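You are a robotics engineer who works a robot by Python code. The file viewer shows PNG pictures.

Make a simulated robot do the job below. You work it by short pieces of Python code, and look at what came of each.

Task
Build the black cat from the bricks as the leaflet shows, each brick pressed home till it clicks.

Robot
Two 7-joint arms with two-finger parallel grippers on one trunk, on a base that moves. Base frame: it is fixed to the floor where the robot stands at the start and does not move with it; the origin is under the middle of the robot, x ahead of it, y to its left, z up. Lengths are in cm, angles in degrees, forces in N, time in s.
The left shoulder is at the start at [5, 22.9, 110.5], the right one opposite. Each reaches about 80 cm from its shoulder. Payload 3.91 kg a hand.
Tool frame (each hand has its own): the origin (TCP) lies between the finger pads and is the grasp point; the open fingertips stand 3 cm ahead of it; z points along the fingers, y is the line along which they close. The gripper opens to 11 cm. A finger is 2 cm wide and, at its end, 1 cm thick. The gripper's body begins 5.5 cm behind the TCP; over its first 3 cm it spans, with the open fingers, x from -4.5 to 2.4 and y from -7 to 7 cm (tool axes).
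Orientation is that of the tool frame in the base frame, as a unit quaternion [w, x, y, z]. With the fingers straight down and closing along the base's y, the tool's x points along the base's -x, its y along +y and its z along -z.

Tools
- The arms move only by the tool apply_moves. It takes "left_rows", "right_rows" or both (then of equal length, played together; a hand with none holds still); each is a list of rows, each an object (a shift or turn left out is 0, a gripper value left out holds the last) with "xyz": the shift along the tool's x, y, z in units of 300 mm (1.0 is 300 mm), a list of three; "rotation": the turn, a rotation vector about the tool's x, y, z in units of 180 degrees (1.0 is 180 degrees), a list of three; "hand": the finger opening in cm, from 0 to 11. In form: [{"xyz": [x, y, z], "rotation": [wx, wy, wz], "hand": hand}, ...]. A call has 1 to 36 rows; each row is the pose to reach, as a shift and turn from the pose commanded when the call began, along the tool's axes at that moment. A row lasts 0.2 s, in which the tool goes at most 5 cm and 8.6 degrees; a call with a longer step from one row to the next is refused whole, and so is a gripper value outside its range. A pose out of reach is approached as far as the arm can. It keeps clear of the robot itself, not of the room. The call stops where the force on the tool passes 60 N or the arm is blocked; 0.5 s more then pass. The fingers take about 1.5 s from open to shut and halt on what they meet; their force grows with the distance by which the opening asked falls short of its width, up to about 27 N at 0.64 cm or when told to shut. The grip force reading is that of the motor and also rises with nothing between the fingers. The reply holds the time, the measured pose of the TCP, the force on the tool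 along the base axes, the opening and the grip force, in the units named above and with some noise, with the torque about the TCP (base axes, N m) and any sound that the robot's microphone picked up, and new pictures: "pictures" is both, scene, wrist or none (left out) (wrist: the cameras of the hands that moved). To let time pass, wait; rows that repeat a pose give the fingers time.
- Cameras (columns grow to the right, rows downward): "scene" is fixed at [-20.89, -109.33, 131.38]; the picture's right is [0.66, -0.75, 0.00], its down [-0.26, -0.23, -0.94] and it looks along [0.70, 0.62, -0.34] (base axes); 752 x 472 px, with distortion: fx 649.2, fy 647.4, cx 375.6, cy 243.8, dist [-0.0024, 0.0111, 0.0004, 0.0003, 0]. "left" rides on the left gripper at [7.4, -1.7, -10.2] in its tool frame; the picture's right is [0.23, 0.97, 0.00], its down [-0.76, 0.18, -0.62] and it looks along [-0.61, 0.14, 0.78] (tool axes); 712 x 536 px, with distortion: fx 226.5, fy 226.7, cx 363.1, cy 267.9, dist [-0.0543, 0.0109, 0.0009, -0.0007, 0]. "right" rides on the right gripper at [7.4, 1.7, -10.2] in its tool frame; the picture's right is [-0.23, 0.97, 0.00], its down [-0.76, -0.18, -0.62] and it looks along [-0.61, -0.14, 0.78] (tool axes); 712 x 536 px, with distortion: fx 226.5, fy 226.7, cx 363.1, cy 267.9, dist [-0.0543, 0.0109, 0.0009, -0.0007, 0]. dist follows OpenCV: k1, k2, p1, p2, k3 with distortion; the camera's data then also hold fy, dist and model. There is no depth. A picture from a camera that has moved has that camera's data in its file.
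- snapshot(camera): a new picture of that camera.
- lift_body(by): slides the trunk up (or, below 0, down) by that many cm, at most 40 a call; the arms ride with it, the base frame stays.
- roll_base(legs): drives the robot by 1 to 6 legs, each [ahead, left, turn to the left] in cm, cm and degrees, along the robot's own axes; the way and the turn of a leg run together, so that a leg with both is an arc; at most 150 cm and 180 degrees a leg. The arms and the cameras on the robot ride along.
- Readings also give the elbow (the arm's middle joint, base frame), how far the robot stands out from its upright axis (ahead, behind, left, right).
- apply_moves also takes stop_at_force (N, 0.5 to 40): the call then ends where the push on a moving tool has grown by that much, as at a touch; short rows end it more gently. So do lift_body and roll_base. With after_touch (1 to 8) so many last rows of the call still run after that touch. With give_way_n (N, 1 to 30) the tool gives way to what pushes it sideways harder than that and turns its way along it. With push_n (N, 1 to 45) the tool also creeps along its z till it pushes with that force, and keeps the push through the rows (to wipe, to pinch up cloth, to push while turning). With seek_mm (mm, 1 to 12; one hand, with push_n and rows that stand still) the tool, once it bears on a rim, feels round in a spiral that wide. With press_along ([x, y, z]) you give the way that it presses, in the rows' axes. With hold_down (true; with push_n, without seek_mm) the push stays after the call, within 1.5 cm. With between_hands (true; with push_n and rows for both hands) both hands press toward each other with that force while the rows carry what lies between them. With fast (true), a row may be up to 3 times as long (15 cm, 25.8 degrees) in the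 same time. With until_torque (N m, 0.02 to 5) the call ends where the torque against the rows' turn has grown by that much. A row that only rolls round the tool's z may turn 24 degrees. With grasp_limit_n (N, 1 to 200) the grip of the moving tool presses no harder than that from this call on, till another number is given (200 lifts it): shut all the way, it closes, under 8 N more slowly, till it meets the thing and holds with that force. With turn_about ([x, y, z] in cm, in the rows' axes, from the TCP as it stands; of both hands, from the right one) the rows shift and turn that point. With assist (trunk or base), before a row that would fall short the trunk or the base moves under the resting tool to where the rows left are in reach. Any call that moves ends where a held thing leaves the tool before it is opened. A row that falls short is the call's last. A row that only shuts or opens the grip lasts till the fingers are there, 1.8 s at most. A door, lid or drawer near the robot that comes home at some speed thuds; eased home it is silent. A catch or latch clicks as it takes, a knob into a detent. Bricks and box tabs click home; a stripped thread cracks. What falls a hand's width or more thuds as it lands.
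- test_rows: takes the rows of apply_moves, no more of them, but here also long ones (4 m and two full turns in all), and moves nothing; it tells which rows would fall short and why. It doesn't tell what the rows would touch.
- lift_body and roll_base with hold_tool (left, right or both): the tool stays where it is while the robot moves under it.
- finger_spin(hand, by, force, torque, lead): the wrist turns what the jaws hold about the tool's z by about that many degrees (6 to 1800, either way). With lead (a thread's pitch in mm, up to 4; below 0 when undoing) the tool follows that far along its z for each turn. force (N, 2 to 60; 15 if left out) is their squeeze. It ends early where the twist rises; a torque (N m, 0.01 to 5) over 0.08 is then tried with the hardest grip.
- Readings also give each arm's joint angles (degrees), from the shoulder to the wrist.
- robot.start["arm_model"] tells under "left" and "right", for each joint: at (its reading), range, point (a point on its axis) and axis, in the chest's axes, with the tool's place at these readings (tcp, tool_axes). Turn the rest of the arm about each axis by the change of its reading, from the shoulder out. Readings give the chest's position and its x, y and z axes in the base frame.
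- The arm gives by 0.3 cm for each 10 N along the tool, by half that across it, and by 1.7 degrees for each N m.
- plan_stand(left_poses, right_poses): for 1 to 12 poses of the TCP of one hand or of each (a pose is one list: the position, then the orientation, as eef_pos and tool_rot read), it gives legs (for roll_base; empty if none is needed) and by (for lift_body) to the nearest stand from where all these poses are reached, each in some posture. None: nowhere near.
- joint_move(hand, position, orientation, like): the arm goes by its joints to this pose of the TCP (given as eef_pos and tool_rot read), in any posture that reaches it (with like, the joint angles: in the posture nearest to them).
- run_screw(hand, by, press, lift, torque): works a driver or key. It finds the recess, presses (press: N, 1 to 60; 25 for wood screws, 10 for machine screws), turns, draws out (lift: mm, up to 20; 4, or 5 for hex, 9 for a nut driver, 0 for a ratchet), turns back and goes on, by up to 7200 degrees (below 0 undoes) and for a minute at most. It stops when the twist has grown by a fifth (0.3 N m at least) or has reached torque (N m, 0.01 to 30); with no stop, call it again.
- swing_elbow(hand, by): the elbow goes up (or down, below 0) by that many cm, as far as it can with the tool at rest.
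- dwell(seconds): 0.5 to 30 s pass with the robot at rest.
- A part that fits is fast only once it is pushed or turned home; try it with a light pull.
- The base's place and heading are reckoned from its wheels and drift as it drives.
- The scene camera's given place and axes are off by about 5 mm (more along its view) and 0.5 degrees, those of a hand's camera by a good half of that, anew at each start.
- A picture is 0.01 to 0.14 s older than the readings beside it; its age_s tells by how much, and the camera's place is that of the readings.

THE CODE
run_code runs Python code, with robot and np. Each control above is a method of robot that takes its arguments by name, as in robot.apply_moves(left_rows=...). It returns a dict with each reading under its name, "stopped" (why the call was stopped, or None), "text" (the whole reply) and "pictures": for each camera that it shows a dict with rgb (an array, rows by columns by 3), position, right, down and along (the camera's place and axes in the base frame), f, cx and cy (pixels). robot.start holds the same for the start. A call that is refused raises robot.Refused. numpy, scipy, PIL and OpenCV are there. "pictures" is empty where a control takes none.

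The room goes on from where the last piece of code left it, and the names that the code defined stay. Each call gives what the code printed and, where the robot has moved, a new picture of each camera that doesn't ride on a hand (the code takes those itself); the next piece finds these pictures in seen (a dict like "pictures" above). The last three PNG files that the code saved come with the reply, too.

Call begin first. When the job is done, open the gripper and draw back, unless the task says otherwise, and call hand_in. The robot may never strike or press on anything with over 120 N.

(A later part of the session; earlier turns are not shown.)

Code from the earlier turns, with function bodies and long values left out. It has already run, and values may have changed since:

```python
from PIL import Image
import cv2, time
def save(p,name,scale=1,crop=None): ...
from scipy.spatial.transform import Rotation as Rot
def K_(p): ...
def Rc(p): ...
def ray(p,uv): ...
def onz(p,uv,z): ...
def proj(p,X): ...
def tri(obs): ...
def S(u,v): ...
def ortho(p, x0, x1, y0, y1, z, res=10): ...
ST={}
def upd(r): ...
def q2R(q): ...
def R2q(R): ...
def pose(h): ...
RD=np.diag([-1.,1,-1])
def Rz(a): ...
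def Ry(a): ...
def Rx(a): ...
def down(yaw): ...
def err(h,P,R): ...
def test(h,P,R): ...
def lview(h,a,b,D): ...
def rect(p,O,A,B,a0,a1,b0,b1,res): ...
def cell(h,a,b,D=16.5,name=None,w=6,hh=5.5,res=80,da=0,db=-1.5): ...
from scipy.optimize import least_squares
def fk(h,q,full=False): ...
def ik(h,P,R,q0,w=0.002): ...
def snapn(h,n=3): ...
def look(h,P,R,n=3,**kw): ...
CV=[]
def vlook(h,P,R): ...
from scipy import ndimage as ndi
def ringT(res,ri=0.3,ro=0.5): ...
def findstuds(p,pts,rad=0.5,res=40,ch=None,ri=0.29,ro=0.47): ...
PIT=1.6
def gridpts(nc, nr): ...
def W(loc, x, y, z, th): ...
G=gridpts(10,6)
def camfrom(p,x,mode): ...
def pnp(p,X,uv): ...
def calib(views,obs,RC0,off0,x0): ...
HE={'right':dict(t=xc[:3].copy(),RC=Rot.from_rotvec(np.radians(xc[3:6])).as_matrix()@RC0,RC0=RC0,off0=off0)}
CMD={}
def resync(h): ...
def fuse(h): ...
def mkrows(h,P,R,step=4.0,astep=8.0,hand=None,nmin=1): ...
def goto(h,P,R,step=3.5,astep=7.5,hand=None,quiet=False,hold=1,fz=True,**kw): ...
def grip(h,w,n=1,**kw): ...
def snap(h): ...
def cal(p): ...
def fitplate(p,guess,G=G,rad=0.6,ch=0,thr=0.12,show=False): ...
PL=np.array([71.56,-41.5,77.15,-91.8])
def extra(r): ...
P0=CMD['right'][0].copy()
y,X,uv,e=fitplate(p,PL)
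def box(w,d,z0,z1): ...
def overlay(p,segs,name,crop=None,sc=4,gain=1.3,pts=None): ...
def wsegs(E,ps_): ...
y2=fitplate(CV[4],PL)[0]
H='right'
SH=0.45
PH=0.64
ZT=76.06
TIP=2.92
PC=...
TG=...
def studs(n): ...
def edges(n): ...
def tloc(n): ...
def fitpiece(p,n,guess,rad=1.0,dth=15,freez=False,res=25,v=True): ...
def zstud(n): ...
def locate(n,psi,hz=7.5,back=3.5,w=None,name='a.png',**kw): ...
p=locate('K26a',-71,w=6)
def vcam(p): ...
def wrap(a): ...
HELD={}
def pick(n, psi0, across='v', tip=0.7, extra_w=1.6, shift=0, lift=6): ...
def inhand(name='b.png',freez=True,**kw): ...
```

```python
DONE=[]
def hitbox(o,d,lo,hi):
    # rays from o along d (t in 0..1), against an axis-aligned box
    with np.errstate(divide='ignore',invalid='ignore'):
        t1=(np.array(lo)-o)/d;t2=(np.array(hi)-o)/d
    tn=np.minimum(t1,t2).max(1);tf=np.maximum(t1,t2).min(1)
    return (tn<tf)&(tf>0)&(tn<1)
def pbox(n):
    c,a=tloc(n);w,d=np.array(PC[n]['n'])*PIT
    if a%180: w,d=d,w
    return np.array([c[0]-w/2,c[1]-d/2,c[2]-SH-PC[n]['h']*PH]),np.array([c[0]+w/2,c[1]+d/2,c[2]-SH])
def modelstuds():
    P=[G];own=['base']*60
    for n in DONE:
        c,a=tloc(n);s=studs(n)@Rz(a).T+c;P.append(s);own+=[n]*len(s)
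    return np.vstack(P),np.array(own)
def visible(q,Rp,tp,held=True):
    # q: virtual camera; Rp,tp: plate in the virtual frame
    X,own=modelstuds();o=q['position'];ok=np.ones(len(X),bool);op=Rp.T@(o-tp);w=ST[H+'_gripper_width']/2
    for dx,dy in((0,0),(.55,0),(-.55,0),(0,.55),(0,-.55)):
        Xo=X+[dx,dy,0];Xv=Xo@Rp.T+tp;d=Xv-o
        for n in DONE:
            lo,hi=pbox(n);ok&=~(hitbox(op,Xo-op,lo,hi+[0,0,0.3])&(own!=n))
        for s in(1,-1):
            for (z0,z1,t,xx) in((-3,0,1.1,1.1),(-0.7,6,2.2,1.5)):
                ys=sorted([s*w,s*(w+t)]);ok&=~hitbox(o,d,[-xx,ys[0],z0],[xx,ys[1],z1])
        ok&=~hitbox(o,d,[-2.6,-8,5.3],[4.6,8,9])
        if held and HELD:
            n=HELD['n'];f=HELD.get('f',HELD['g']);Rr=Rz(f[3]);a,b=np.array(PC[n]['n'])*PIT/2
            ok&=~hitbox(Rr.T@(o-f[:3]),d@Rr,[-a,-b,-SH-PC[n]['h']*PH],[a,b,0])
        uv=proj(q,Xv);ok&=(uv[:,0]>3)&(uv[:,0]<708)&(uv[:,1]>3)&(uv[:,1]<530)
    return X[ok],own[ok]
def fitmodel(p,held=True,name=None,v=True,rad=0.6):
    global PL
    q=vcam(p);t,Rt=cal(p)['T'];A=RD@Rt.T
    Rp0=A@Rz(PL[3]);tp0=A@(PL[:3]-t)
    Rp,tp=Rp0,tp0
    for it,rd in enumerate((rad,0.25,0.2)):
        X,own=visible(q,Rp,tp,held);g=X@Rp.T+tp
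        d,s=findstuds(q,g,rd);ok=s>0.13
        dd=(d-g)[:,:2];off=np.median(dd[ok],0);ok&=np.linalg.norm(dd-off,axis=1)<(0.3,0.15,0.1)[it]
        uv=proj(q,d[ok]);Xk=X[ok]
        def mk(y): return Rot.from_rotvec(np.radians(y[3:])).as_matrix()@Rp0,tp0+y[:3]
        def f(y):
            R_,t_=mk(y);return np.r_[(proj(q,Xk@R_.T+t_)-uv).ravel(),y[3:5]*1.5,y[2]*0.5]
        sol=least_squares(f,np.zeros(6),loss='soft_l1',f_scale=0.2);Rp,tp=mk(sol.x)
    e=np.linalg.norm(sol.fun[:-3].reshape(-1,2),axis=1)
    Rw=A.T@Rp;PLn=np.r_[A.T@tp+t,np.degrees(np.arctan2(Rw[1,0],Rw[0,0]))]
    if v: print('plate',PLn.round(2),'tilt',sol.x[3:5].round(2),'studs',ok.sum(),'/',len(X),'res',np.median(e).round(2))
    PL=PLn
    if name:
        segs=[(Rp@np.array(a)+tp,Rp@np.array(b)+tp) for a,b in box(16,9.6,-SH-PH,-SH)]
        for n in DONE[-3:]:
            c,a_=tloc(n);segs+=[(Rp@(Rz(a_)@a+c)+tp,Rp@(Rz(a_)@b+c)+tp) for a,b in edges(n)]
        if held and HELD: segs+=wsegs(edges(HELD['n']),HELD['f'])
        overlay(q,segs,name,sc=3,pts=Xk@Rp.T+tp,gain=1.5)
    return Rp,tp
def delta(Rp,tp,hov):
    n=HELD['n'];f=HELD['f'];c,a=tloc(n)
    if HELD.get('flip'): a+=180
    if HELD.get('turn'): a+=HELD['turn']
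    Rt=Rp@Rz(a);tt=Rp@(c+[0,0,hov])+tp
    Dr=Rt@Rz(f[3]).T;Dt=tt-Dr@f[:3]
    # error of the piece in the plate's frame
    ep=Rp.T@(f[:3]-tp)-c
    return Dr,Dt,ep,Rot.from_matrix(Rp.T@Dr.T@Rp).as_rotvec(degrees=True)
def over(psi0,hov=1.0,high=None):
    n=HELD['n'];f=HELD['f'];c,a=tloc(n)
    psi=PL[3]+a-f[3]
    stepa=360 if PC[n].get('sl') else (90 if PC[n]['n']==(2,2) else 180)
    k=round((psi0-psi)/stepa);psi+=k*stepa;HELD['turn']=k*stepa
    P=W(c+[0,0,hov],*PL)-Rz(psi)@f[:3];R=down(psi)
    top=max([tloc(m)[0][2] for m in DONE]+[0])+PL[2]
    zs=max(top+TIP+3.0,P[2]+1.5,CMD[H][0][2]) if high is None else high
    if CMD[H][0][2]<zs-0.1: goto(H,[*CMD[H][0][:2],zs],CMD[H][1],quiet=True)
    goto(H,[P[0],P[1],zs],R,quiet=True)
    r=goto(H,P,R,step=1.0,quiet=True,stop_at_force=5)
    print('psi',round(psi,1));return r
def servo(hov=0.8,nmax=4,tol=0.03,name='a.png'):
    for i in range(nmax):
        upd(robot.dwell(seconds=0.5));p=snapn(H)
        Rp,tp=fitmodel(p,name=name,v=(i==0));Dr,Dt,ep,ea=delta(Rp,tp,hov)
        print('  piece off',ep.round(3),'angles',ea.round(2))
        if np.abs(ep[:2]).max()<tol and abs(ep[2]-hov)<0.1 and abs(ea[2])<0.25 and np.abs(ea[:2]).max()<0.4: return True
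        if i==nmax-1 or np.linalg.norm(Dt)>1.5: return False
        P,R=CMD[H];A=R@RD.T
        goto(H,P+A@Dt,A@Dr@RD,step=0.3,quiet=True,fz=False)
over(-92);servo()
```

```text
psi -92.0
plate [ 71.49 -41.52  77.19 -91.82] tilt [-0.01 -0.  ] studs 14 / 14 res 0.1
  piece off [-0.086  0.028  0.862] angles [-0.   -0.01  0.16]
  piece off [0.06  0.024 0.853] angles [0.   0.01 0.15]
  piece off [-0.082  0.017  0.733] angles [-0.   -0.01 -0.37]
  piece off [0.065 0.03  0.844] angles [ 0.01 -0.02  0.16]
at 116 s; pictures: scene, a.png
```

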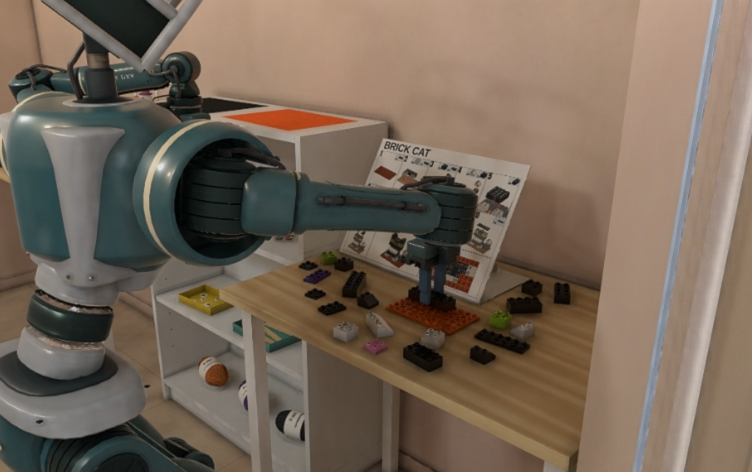

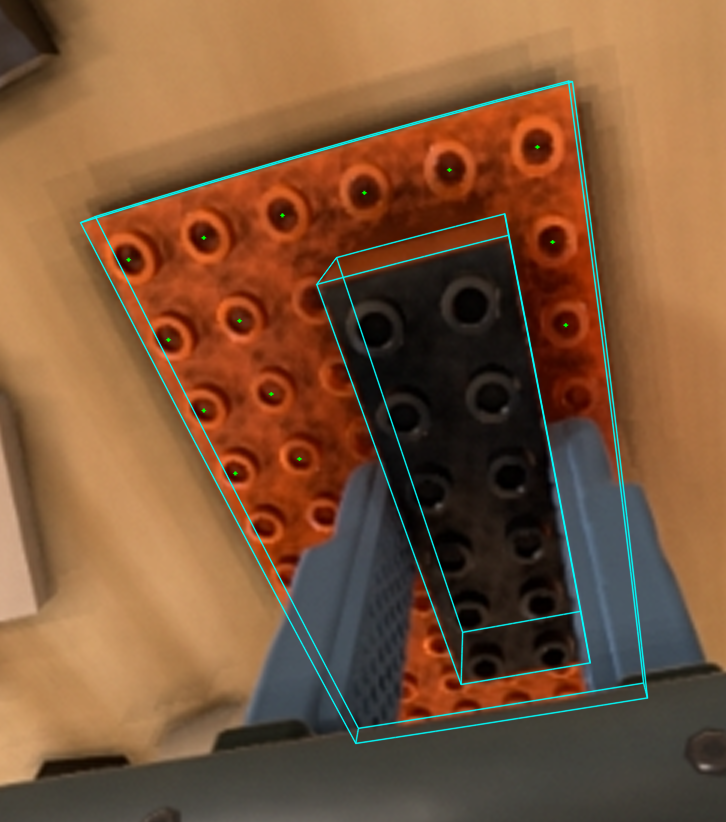

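```python
def meas(name='a.png',v=False,hov=0,re=False):
    p=snapn(H)
    if re:
        q=vcam(p);HELD['f']=fitpiece(q,HELD['n'],HELD['f'],rad=0.3,dth=2,freez=True)
    Rp,tp=fitmodel(p,name=name,v=v);Dr,Dt,ep,ea=delta(Rp,tp,hov)
    print('  piece off',ep.round(3),'angles',ea.round(2),'F',ST[H+'_force'],'M',ST[H+'_moment']);return Dr,Dt,ep,ea
def servo(hov=0.8,nmax=5,tol=0.04,name='a.png',gain=0.55):
    for i in range(nmax):
        upd(robot.dwell(seconds=0.5))
        Dr,Dt,ep,ea=meas(name,v=(i==0),hov=hov)
        if np.abs(ep[:2]).max()<tol and abs(ep[2]-hov)<0.15 and abs(ea[2])<0.35 and np.abs(ea[:2]).max()<0.5: return True
        if i==nmax-1 or np.linalg.norm(Dt)>1.5: return False
        g=gain if np.linalg.norm(Dt)<0.25 else 0.85
        P,R=CMD[H];A=R@RD.T
        goto(H,P+A@Dt*g,A@Rot.from_rotvec(Rot.from_matrix(Dr).as_rotvec()*g).as_matrix()@RD,step=0.3,quiet=True,fz=False)
def push(d,F,step=0.06,hold=0,**kw):
    P,R=CMD[H]
    r=goto(H,P+R[:,2]*d,R,step=step,hold=hold,stop_at_force=F,fz=False,**kw)
    return r
servo()
push(1.0,4)
upd(robot.dwell(seconds=0.5));meas(v=True)
```

```text
plate [ 71.44 -41.53  77.14 -91.83] tilt [-0.02 -0.01] studs 14 / 14 res 0.13
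  piece off [0.056 0.024 0.841] angles [0.02 0.   0.16] F [-0.4, -0.3, -0.2] M [-0.01, -0.01, -0.01]
  piece off [0.058 0.025 0.838] angles [ 0.01 -0.    0.17] F [-0.2, -0.5, 0.4] M [-0.02, -0.04, 0.02]
  piece off [-0.008 -0.049  0.818] angles [-0.02  0.01  0.16] F [-1.1, 0.1, 0.4] M [0.04, 0.03, 0.0]
  piece off [-0.027  0.01   0.787] angles [ 0.02 -0.02  0.17] F [0.0, 0.4, -0.2] M [-0.03, 0.02, 0.0]
right at [73.13, -40.06, 80.66] err [-0.01  0.04 -0.52] [ 0.   0.  -0.4] F [0.7, -0.2, 0.8] w 3.02 stopped stopped in row 12 (right hand): the force on the tool changed by as much as was asked; the commanded pose now lies on the row's line, as far along as the tool got 
plate [ 71.58 -41.6   77.19 -91.45] tilt [0.   0.01] studs 14 / 14 res 0.14
  piece off [-0.002  0.007  0.363] angles [ 0.02 -0.01 -0.16] F [0.0, -0.2, 0.5] M [0.02, 0.02, 0.03]
at 123 s; pictures: scene, a.png
```

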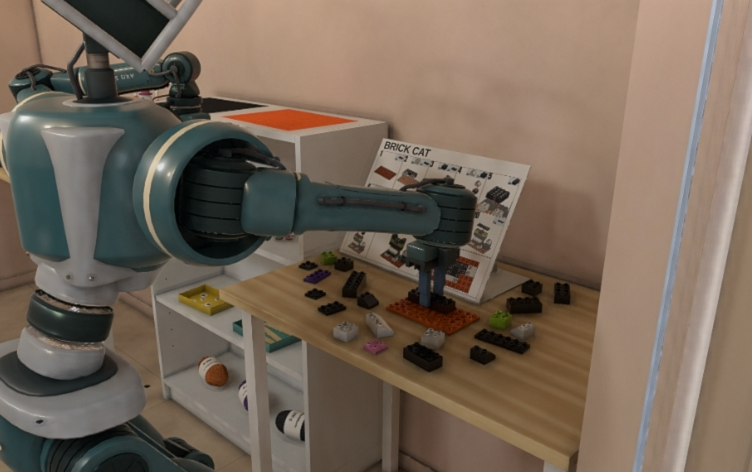

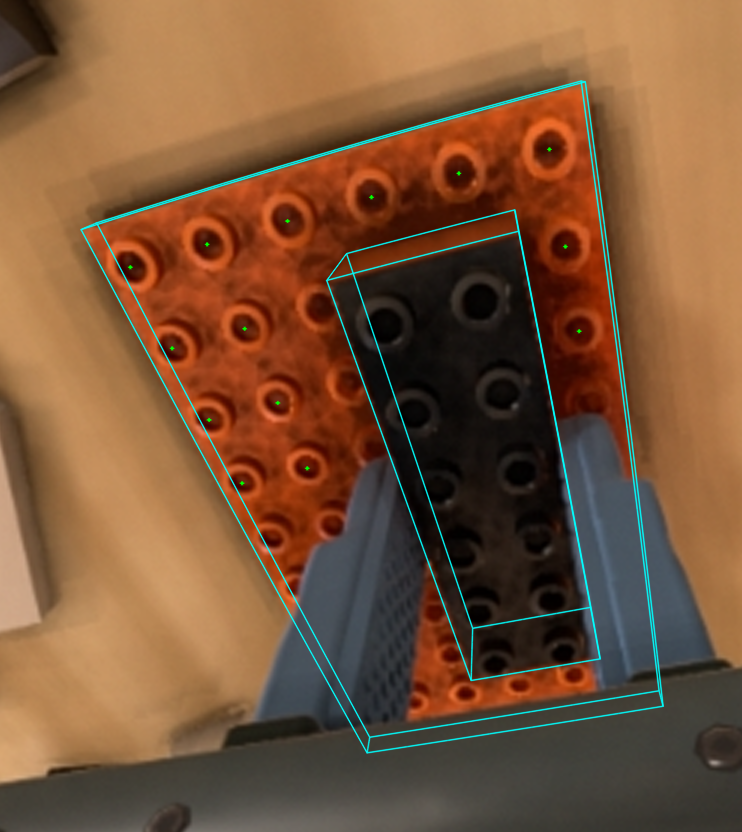

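```python
r=push(1.3,25,step=0.08);print(r['text'])
upd(robot.dwell(seconds=0.5));meas(v=True,re=True)
```

```text
right at [73.24, -40.04, 80.48] err [-0.11 -0.02 -1.12] [0.1 0.1 0. ] F [-4.3, -3.4, 24.2] w 3.02 stopped None 
t: 126.8
left_eef_pos: [51.54, 7.83, 102.1]
left_tool_rot: [-0.001, -0.002, 1.0, -0.001]
left_force: [-0.7, -0.3, 0.6]
left_moment: [0.0, -0.01, 0.0]
left_gripper_width: 10.99
left_grasp_force: 0.0
left_joint angles: [122.1, 72.5, -103.1, 124.9, -71.8, 99.1, -127.2]
left_elbow: [32.78, 30.03, 116.18]
right_eef_pos: [73.24, -40.04, 80.48]
right_tool_rot: [0.001, 0.718, 0.696, 0.0]
right_force: [-4.3, -3.4, 24.2]
right_moment: [-0.09, 0.22, 0.05]
right_gripper_width: 3.02
right_grasp_force: 26.9
right_joint angles: [78.5, 30.2, -91.0, 71.5, -97.4, 80.6, -46.0]
right_elbow: [50.2, -58.59, 104.75]
right joints allow a turn about the tool's z of: [220.0, -120.0]
trunk travel left (down, up): [-32.2, 18.1]
robot x, y, heading: [17.94, -21.69, -0.0]
stands out: [61.0, 29.5, 58.4, 43.0]
chest position: [17.61, -21.54, 110.25]
chest axes: [[1.0, 0.0018, 0.0026], [-0.0018, 1.0, -0.0004], [-0.0026, 0.0004, 1.0]]
K26a fit [-0.05 -0.02 -1.19  0.31] studs 12 / 12 score [0.7  0.6  0.47 0.5  0.76 0.83 0.82 0.61 0.65 0.49 0.78 0.9 ] res 0.19
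plate [ 71.56 -41.54  76.71 -91.46] tilt [-0.01  0.01] studs 14 / 14 res 0.1
  piece off [-0.007 -0.003  0.303] angles [ 0.08 -0.06 -0.03] F [-5.7, -3.9, 23.3] M [-0.11, 0.21, 0.06]
at 127 s; pictures: scene, a.png
```

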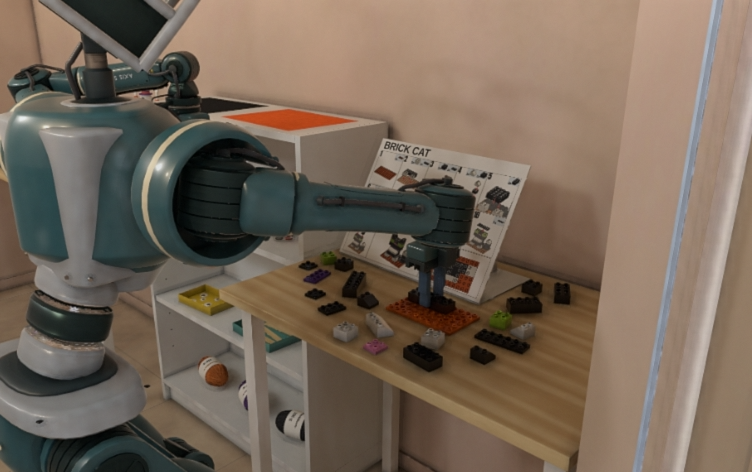

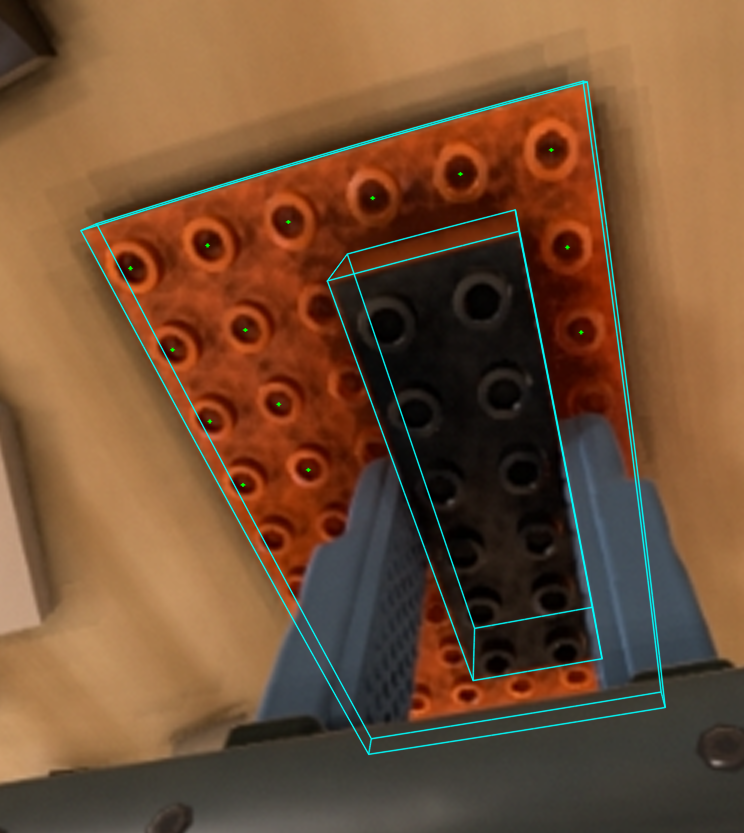

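```python
for i in range(3):
    r=push(0.35,15,step=0.07,hold=1)
    if 'click' in r['text']: break
upd(robot.dwell(seconds=0.5));meas(v=True,re=True)
```

```text
right at [73.25, -40.03, 80.46] err [-0.12 -0.03 -1.45] [ 0.1  0.2 -0. ] F [-6.7, -4.0, 29.4] w 3.02 stopped None 
right at [73.21, -39.85, 80.3] err [-0.08 -0.21 -1.64] [0.2 0.2 0.2] F [-7.3, -4.4, 29.1] w 3.02 stopped None heard: click
K26a fit [-0.04 -0.03 -1.2   0.41] studs 12 / 12 score [0.71 0.63 0.52 0.6  0.76 0.84 0.79 0.61 0.67 0.47 0.78 0.88] res 0.14
plate [ 71.56 -41.45  76.62 -91.46] tilt [0.02 0.01] studs 14 / 14 res 0.1
  piece off [ 0.007 -0.015 -0.022] angles [ 0.11 -0.08 -0.03] F [-6.3, -5.1, 29.6] M [-0.24, 0.22, 0.21]
at 131 s; pictures: scene, a.png
```

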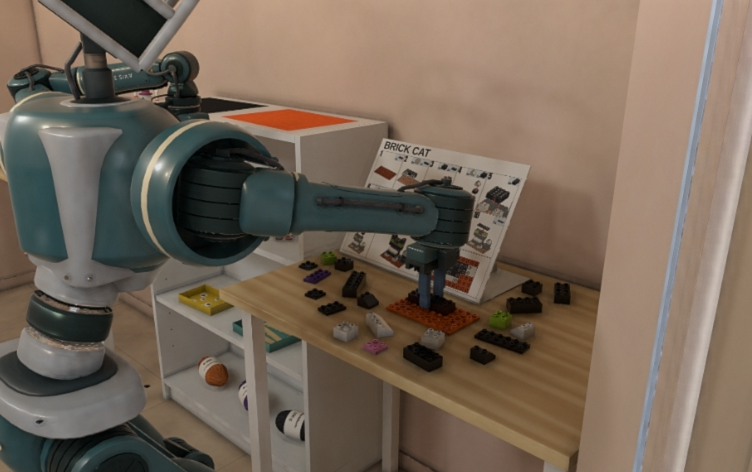

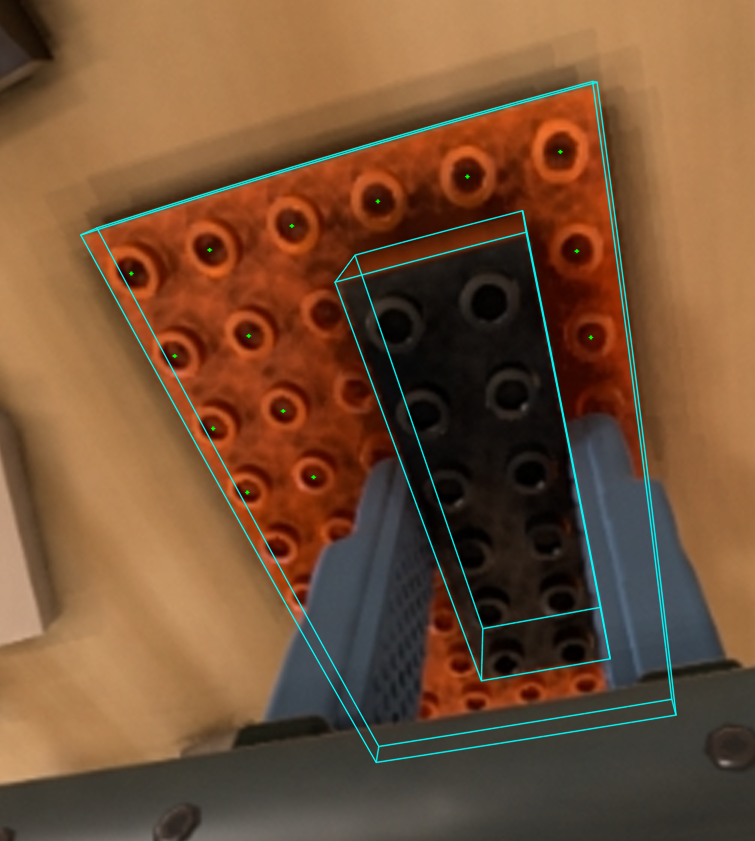

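```python
def fz():
    upd(robot.dwell(seconds=0.5));return ST[H+'_force'][2]
def unload(to=3.0):
    for i in range(4):
        F=fz()
        if F<to+1.8: break
        P,R=CMD[H];d=(F-to)/22
        rows=mkrows(H,P-R[:,2]*d,R,step=0.25)
        upd(robot.apply_moves(**{H+'_rows':rows+[rows[-1]]}));CMD[H]=(P-R[:,2]*d,R)
    print('unloaded',ST[H+'_force'])
def release(open_by=1.2,up=4.0):
    unload()
    w=ST[H+'_gripper_width']+0.18+open_by
    grip(H,w,n=2)
    P,R=CMD[H];goto(H,P+[0,0,up],R,step=1.0,quiet=True)
    PL[2]=77.15
def check(n,name='b.png'):
    # measure a placed piece against the rest of the build
    upd(robot.dwell(seconds=0.5));p=snapn(H);HELD.clear()
    if n not in DONE: DONE.append(n)
    Rp,tp=fitmodel(p,held=False,name=name)
    q=vcam(p);c,a=tloc(n);Rn=Rp@Rz(a);g=np.r_[Rp@c+tp,np.degrees(np.arctan2(Rn[1,0],Rn[0,0]))]
    f=fitpiece(q,n,g,rad=0.3,dth=2,freez=True,v=False)
    print(n,'off its place by',(Rp.T@(f[:3]-tp)-c).round(2),round(wrap(f[3]-g[3]),1))
release();check('K26a')
```

```text
unloaded [0.5, 0.2, 4.7]
grip 4.38 0.1 F [0.0, 0.4, 0.1] None 
plate [ 71.68 -41.45  77.21 -91.81] tilt [0.05 0.04] studs 32 / 32 res 0.16
K26a off its place by [-0.02 -0.    0.04] -0.1
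at 137 s; pictures: scene, b.png
```

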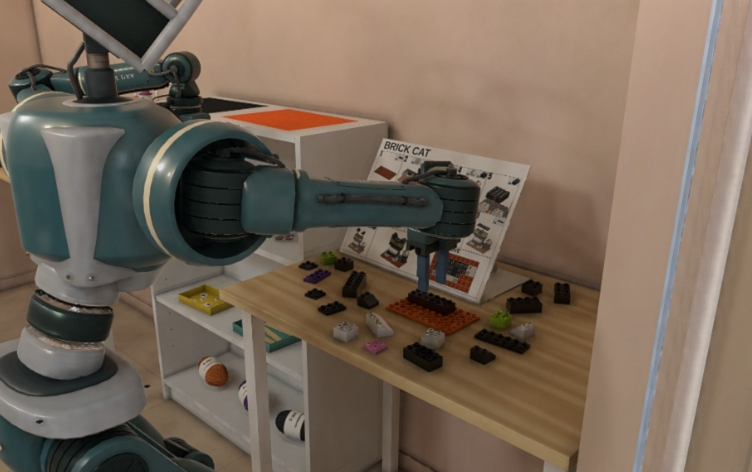

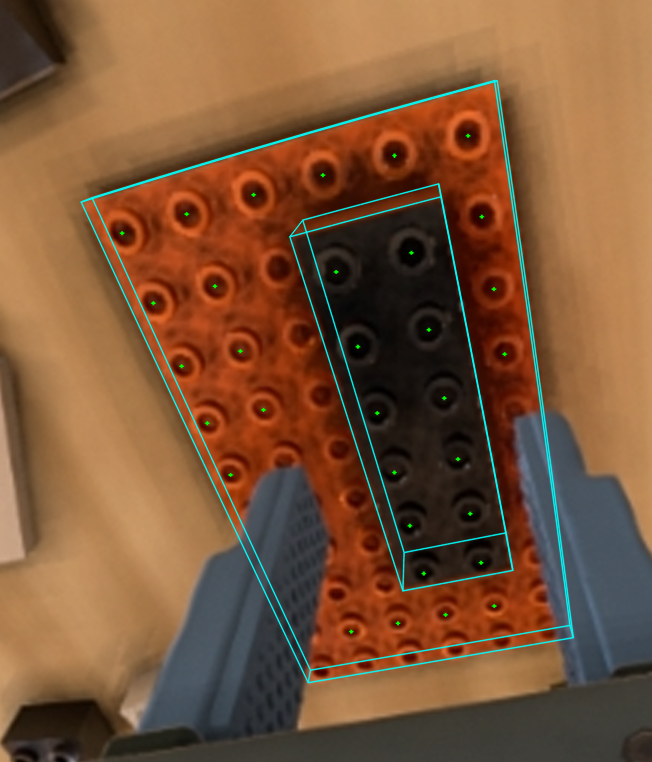

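```python
def rise(z):
    P,R=CMD[H]
    if P[2]<z: goto(H,[P[0],P[1],z],R,quiet=True)
def ztop(): return max([tloc(m)[0][2] for m in DONE]+[0])+77.15
rise(87)
p=locate('W1',0,w=5)
if pick('W1',0): inhand()
```

```text
W1 fit [ 53.6  -35.63  78.43 -87.24] studs 4 / 4 score [0.6  0.76 0.6  0.47] res 0.13
W1 fit [ 53.57 -35.62  78.55 -87.26] studs 4 / 4 score [0.61 0.76 0.61 0.47] res 0.07
right at [53.47, -35.72, 79.57] err [0.13 0.09 0.11] [-0.1 -0.1 -0.3] F [-0.4, 0.2, -0.1] w 4.79 stopped None 
grip 3.04 27.3 F [-0.1, -0.5, 0.7] None 
right at [53.67, -35.64, 85.68] err [-0.07  0.01  0.  ] [-0.1 -0.1 -0.3] F [0.1, 0.0, -0.3] w 3.04 stopped None 
W1 fit [-0.01 -0.03 -1.25  0.45] studs 4 / 4 score [0.38 0.43 0.35 0.43] res 0.57
W1 fit [-0.02 -0.03 -1.24  0.44] studs 4 / 4 score [0.38 0.43 0.35 0.43] res 0.57
at 148 s; pictures: scene, a.png, b.png
```

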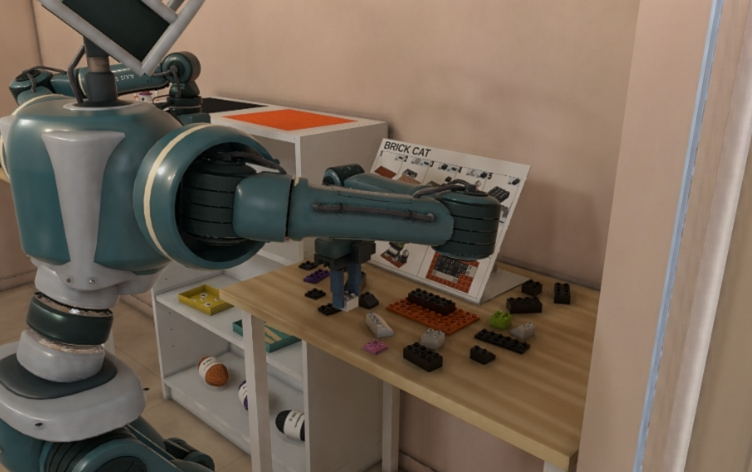

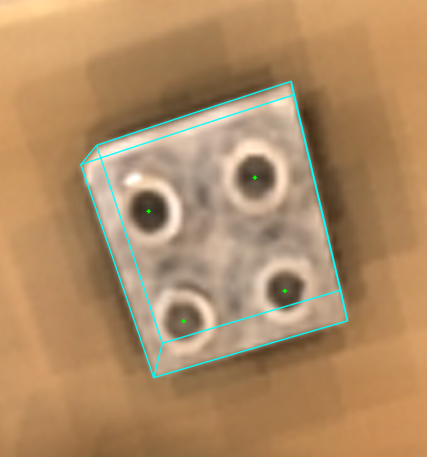

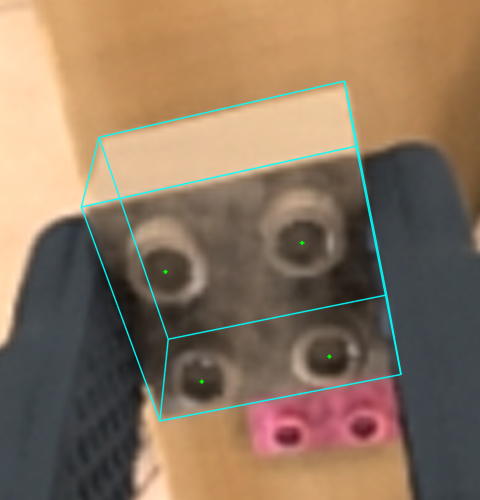

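```python
def pick(n,psi0,across='v',tip=0.7,extra_w=1.6,shift=0,lift=6,psi_exact=False):
    x,y,th=PC[n]['at'];base=th if across=='v' else th+90
    st=90 if (PC[n]['n']==(2,2) and not PC[n].get('sl')) else 180
    psi=base+st*round((psi0-base)/st);R=down(psi)
    wd=PC[n]['n'][1 if across=='v' else 0]*PIT
    P=np.array([x,y,ZT+TIP+tip])+R[:,0]*shift
    print('pick psi',round(psi,1))
    goto(H,P+[0,0,3.2],R,hand=wd+extra_w,quiet=True,hold=2)
    r=goto(H,P,R,step=0.5,stop_at_force=6,hold=1)
    if r['stopped']: print('TOUCHED');return False
    grip(H,0)
    HELD.clear();HELD.update(n=n,g=np.array([shift,0,-TIP-tip+PC[n]['h']*PH+SH,wrap(th-psi)]))
    goto(H,P+[0,0,lift],R,step=1.5,quiet=True)
    return True
def inhand(name='b.png',zs=0.06,**kw):
    p=snapn(H);q=vcam(p);n=HELD['n'];g0=HELD['g']
    f=fitpiece(q,n,g0,**{'rad':0.5,'dth':3,**kw});f=fitpiece(q,n,f,rad=0.2,dth=1,freez=True,v=False)
    g=studs(n);d,s=findstuds(q,W(g,*f),0.18);ok=s>0.1;uv=proj(q,d[ok]);a0=90*round(g0[3]/90)
    t=least_squares(lambda y:np.r_[(proj(q,W(g[ok],*y))-uv).ravel()/0.35,(y[1]+0.02)/0.02,(y[2]-g0[2]-0.03)/zs,(y[3]-a0-0.3)/0.12],f,loss='soft_l1')
    HELD['f']=t.x;print('free',f.round(2),'in hand',t.x.round(2),'expected',g0.round(2))
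    if name: overlay(q,wsegs(edges(n),HELD['f']),name,sc=5,pts=W(studs(n),*HELD['f']),gain=1.6)
    return p
def over(psi0,hov=0.9,off=(0,0),high=None):
    n=HELD['n'];f=HELD['f'];c,a=tloc(n)
    psi=PL[3]+a-f[3]
    stepa=360 if PC[n].get('sl') else (90 if PC[n]['n']==(2,2) else 180)
    k=round((psi0-psi)/stepa);psi+=k*stepa;HELD['turn']=k*stepa
    P=W(c+[off[0],off[1],hov],*PL)-Rz(psi)@f[:3];R=down(psi)
    zs=max(ztop()+TIP+2.5,P[2]+1.5) if high is None else high
    rise(zs)
    goto(H,[P[0],P[1],max(zs,min(CMD[H][0][2],zs+3))],R,quiet=True)
    r=goto(H,P,R,step=0.8,quiet=True,stop_at_force=5)
    print('psi',round(psi,1));return r
def press(Fmax=46,step=0.35):
    for i in range(10):
        r=push(step,20,step=0.07,hold=1,quiet=True) if 0 else None
        P,R=CMD[H];rows=mkrows(H,P+R[:,2]*step,R,step=0.07)
        r=upd(robot.apply_moves(**{H+'_rows':rows+[rows[-1]]*2}));CMD[H]=(P+R[:,2]*step,R)
        print('   F',ST[H+'_force'],'z',ST[H+'_eef_pos'][2],r['stopped'] or '',extra(r))
        if r['stopped']: resync(H);return False
        if 'click' in r['text']: return True
        if ST[H+'_force'][2]>Fmax-5: return False
    return False
def touch():
    r=push(1.2,4,quiet=True);upd(robot.dwell(seconds=0.5));return meas()
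inhand()
over(0,off=(0,-0.25));servo();touch()
```

```text
W1 fit [-0.01 -0.03 -1.25  0.45] studs 4 / 4 score [0.38 0.43 0.35 0.43] res 0.57
free [-0.02 -0.03 -1.24  0.44] in hand [-0.03 -0.02 -1.21  0.3 ] expected [ 0.    0.   -1.25  0.  ]
psi -2.1
plate [ 71.66 -41.51  77.11 -91.77] tilt [0.09 0.01] studs 24 / 24 res 0.13
  piece off [-0.02  -0.241  1.027] angles [-0.   -0.14 -0.15] F [-0.2, 0.8, 0.1] M [0.03, 0.01, 0.0]
  piece off [-0.016 -0.011  0.796] angles [-0.02 -0.11 -0.11] F [0.7, -0.9, -0.2] M [0.0, 0.01, -0.01]
right at [70.1, -36.65, 80.58] err [ 0.09  0.03 -0.71] [ 0.1 -0.   0.3] F [-0.1, 0.0, -0.1] w 3.04 stopped stopped in row 11 (right hand): the force on the tool changed by as much as was asked; the commanded pose now lies on the row's line, as far along as the tool got 
  piece off [-0.006  0.013  0.349] angles [-0.05 -0.16  0.15] F [-0.2, -0.4, 0.2] M [0.0, -0.01, 0.03]
at 159 s; pictures: scene, b.png, a.png
```

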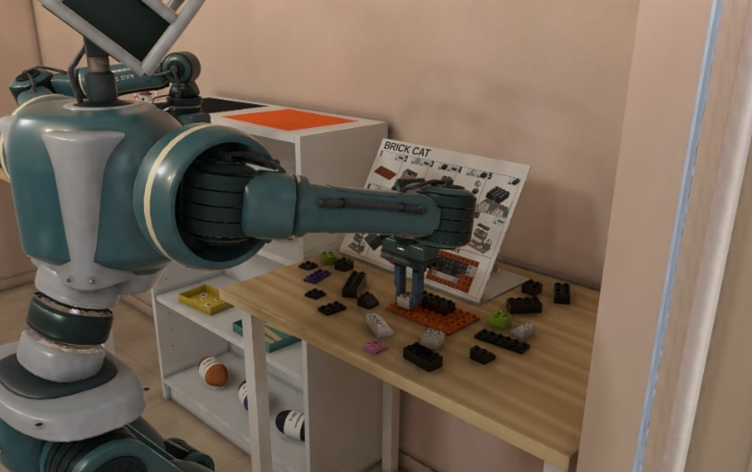

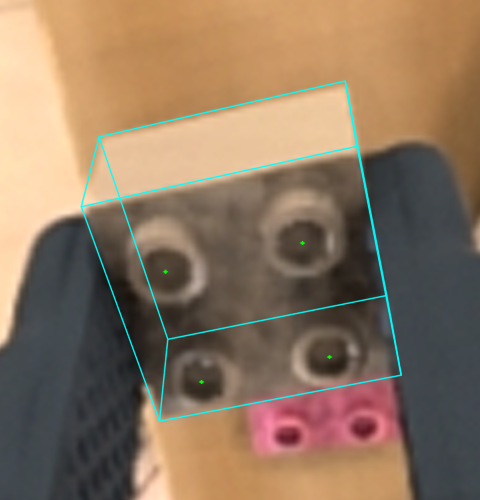

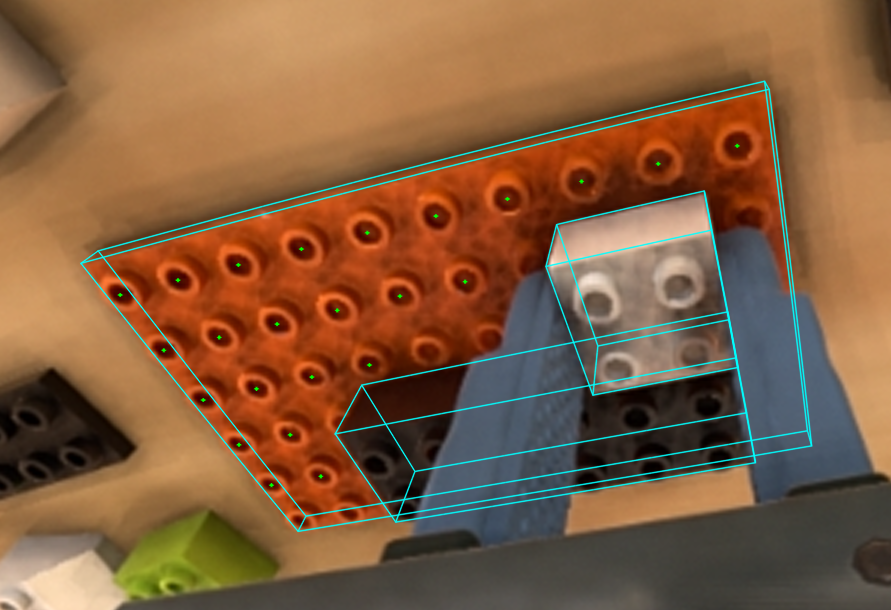

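```python
def finish(n,Fmax=46,open_by=1.0,up=4.0):
    ok=press(Fmax)
    keep=PL.copy();upd(robot.dwell(seconds=0.5));Dr,Dt,ep,ea=meas();PL[:]=keep
    if ok and ep[2]<0.12:
        release(open_by,up);check(n);return True
    print('NOT HOME');return False
finish('W1')
```

```text
F [-1.4, -0.7, 6.0] z 80.56  
   F [-1.5, -2.0, 12.4] z 80.47  
   F [0.7, -1.0, 12.2] z 80.2  heard: click
  piece off [-0.008  0.017 -0.002] angles [-0.01 -0.29  0.15] F [-1.4, -0.6, 12.0] M [-0.1, 0.15, 0.0]
unloaded [-0.3, -0.9, 3.3]
grip 4.25 0.1 F [0.4, 0.1, -0.1] None 
plate [ 71.6  -41.42  77.17 -92.1 ] tilt [ 0.26 -0.06] studs 34 / 34 res 0.13
W1 off its place by [-0.02 -0.05  0.1 ] -0.1
at 169 s; pictures: scene, a.png, b.png
```

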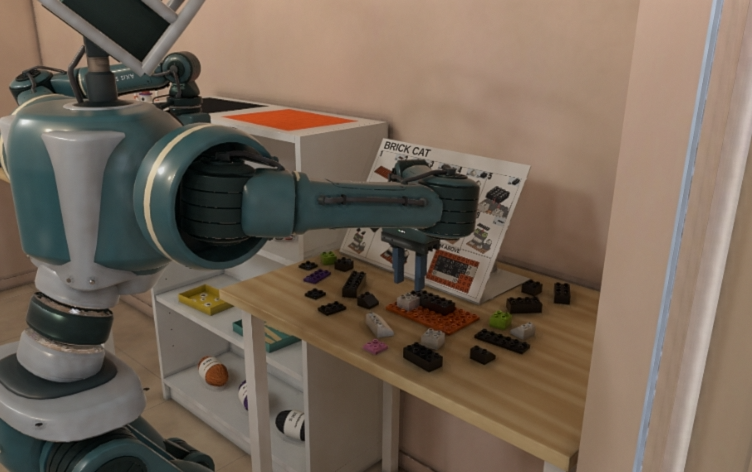

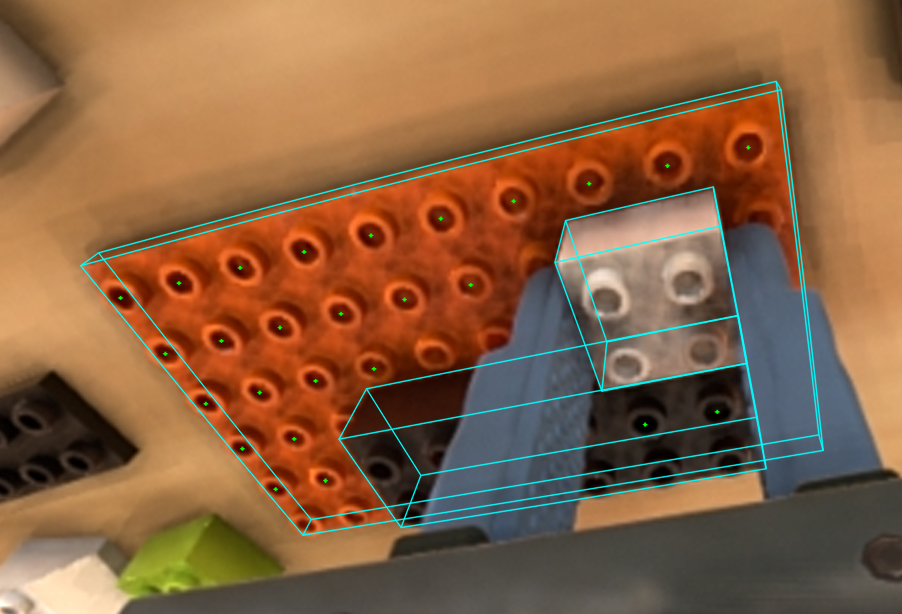

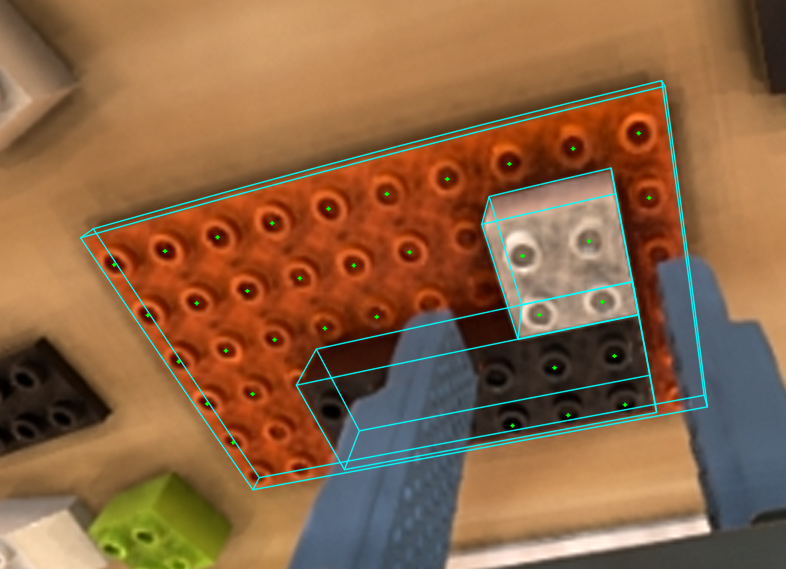

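```python
def seat(n,psi0,off=(0,0),Fmax=46,open_by=1.0,up=4.0,hov=0.8):
    r=over(psi0,off=off,hov=hov+0.1)
    if r['stopped']: print('touched early');meas();return False
    servo(hov);Dr,Dt,ep,ea=touch()
    if np.abs(ep[:2]).max()<0.08 and 0.2<ep[2]<0.43: return finish(n,Fmax,open_by,up)
    print('NOT IN LEAD-IN');return False
rise(87)
p=locate('W2',10,w=5,name='c.png')
if pick('W2',10):
    inhand(name=None);seat('W2',0,off=(0,-0.25))
```

```text
W2 fit [ 61.98 -48.98  78.43 -76.26] studs 4 / 4 score [0.62 0.57 0.46 0.47] res 0.09
W2 fit [ 61.98 -48.98  78.44 -76.27] studs 4 / 4 score [0.62 0.57 0.47 0.47] res 0.09
pick psi 13.7
right at [62.08, -49.05, 79.69] err [-0.1   0.07 -0.01] [-0.1 -0.  -0.3] F [-0.3, 0.9, -0.2] w 4.83 stopped None 
grip 3.03 27.5 F [0.4, -0.3, 0.2] None 
W2 fit [ -0.05  -0.02  -1.25 -89.33] studs 4 / 4 score [0.36 0.37 0.24 0.37] res 0.5
free [ -0.13  -0.    -1.13 -89.61] in hand [ -0.08  -0.02  -1.21 -89.7 ] expected [  0.     0.    -1.25 -90.  ]
psi -2.4
plate [ 71.51 -41.45  77.24 -92.02] tilt [ 0.08 -0.03] studs 18 / 18 res 0.17
  piece off [-0.05  -0.155  0.821] angles [-0.08 -0.12 -0.21] F [-0.4, 0.7, -0.1] M [-0.01, 0.03, -0.01]
  piece off [ 0.031 -0.084  0.836] angles [ 0.   -0.15 -0.24] F [-0.3, -0.3, 0.3] M [-0.01, 0.02, 0.0]
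  piece off [-0.048 -0.009  0.833] angles [ 0.03 -0.15  0.28] F [-0.6, 0.0, -0.4] M [0.01, -0.05, -0.04]
  piece off [-0.033 -0.009  0.826] angles [-0.   -0.14  0.28] F [0.1, -1.3, -0.4] M [0.01, -0.01, 0.02]
right at [69.93, -43.01, 80.52] err [-0.03  0.01 -0.59] [ 0.3 -0.  -0.3] F [0.0, -0.1, 0.1] w 3.03 stopped stopped in row 13 (right hand): the force on the tool changed by as much as was asked; the commanded pose now lies on the row's line, as far along as the tool got 
  piece off [0.001 0.01  0.282] angles [-0.03 -0.14  0.08] F [-0.5, 0.5, -0.7] M [-0.01, 0.03, 0.0]
   F [-1.4, -0.6, 5.5] z 80.51  
   F [-2.0, -1.3, 12.7] z 80.53  
   F [-2.7, -3.5, 13.2] z 80.37  heard: click
  piece off [-0.002  0.008 -0.043] angles [ 0.06 -0.19  0.  ] F [-2.0, -1.6, 13.6] M [-0.07, 0.15, 0.0]
unloaded [-1.3, -0.6, 3.4]
grip 4.24 0.0 F [0.0, -0.4, 0.2] None 
plate [ 71.5  -41.42  77.23 -91.85] tilt [ 0.09 -0.19] studs 27 / 27 res 0.15
W2 off its place by [-0.01 -0.08  0.16] -0.0
at 198 s; pictures: scene, c.png, a.png, b.png
```

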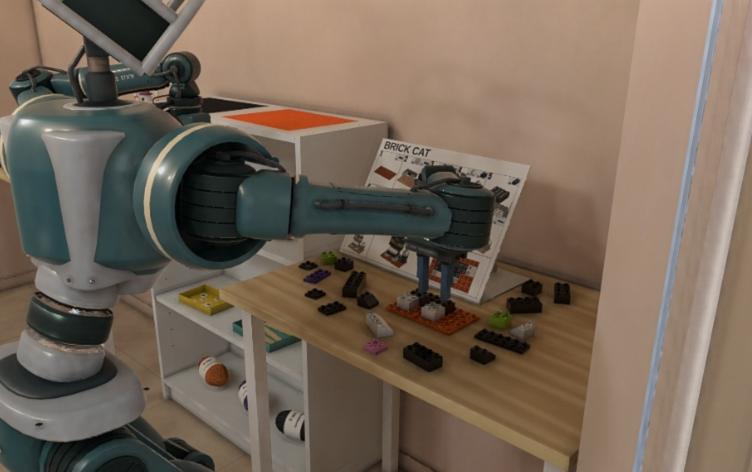

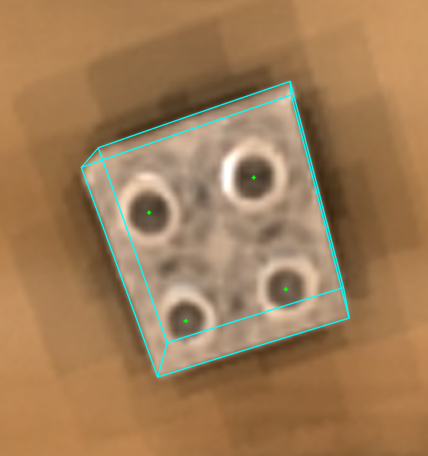

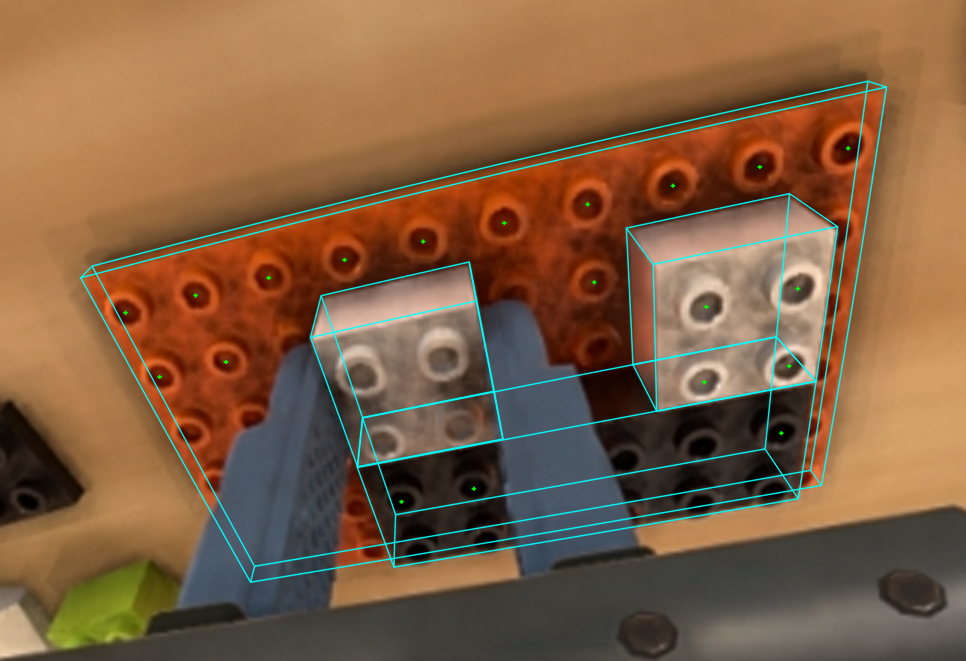

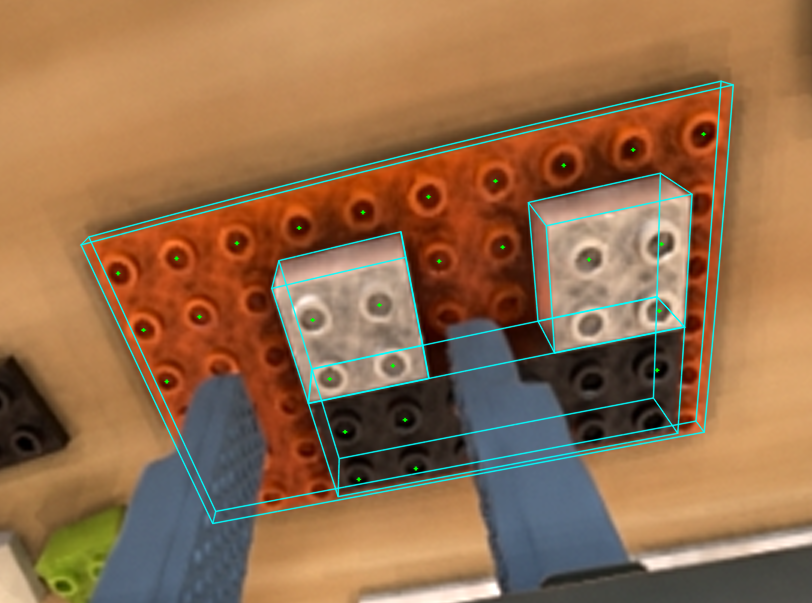

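```python
rise(87)
p=locate('P23',-7,w=5,name='c.png')
if pick('P23',-7,tip=0.22):
    inhand()
    r=over(-92,off=(0.25,0))
    if not r['stopped']:
        servo(0.8);touch()
```

```text
P23 fit [ 59.71 -25.81  77.15  -8.59] studs 6 / 6 score [0.62 0.71 0.46 0.6  0.76 0.59] res 0.16
P23 fit [ 59.71 -25.81  77.15  -8.6 ] studs 6 / 6 score [0.62 0.72 0.46 0.59 0.76 0.6 ] res 0.16
pick psi -8.6
right at [59.7, -25.77, 79.2] err [ 0.01 -0.04  0.  ] [-0.  -0.1  0.1] F [1.2, -0.5, -0.1] w 4.72 stopped None 
grip 3.06 27.4 F [0.9, -0.3, 0.4] None 
P23 fit [-0.15 -0.01 -2.05  0.42] studs 6 / 6 score [0.49 0.4  0.63 0.62 0.47 0.66] res 0.22
free [-0.18  0.   -1.98  0.39] in hand [-0.17 -0.   -2.01  0.3 ] expected [ 0.    0.   -2.05  0.  ]
psi -92.2
plate [ 71.48 -41.4   77.17 -91.73] tilt [ 0.22 -0.03] studs 24 / 24 res 0.18
  piece off [0.212 0.017 0.946] angles [-0.23  0.17 -0.31] F [0.5, 0.6, -0.2] M [-0.01, 0.05, 0.0]
  piece off [0.06  0.007 0.846] angles [ 0.19 -0.16  0.18] F [0.4, -0.2, 0.3] M [0.0, 0.03, 0.04]
  piece off [0.07  0.01  0.846] angles [ 0.18 -0.16  0.18] F [0.3, -0.3, 0.8] M [0.03, -0.01, 0.0]
  piece off [ 0.003 -0.055  0.834] angles [-0.19  0.26  0.17] F [0.0, 0.5, -0.3] M [0.01, 0.01, -0.02]
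  piece off [-0.079  0.013  0.742] angles [-0.2   0.13 -0.32] F [-0.1, 0.2, -0.4] M [-0.04, 0.03, 0.01]
right at [72.87, -47.23, 80.29] err [ 0.04  0.01 -0.9 ] [-0.3 -0.1  0. ] F [0.0, -0.3, 0.5] w 3.06 stopped stopped in row 10 (right hand): the force on the tool changed by as much as was asked; the commanded pose now lies on the row's line, as far along as the tool got 
  piece off [-0.056  0.007  0.449] angles [-0.19  0.25 -0.14] F [-1.6, -0.1, -0.1] M [0.0, -0.02, 0.01]
at 218 s; pictures: scene, c.png, b.png, a.png
```

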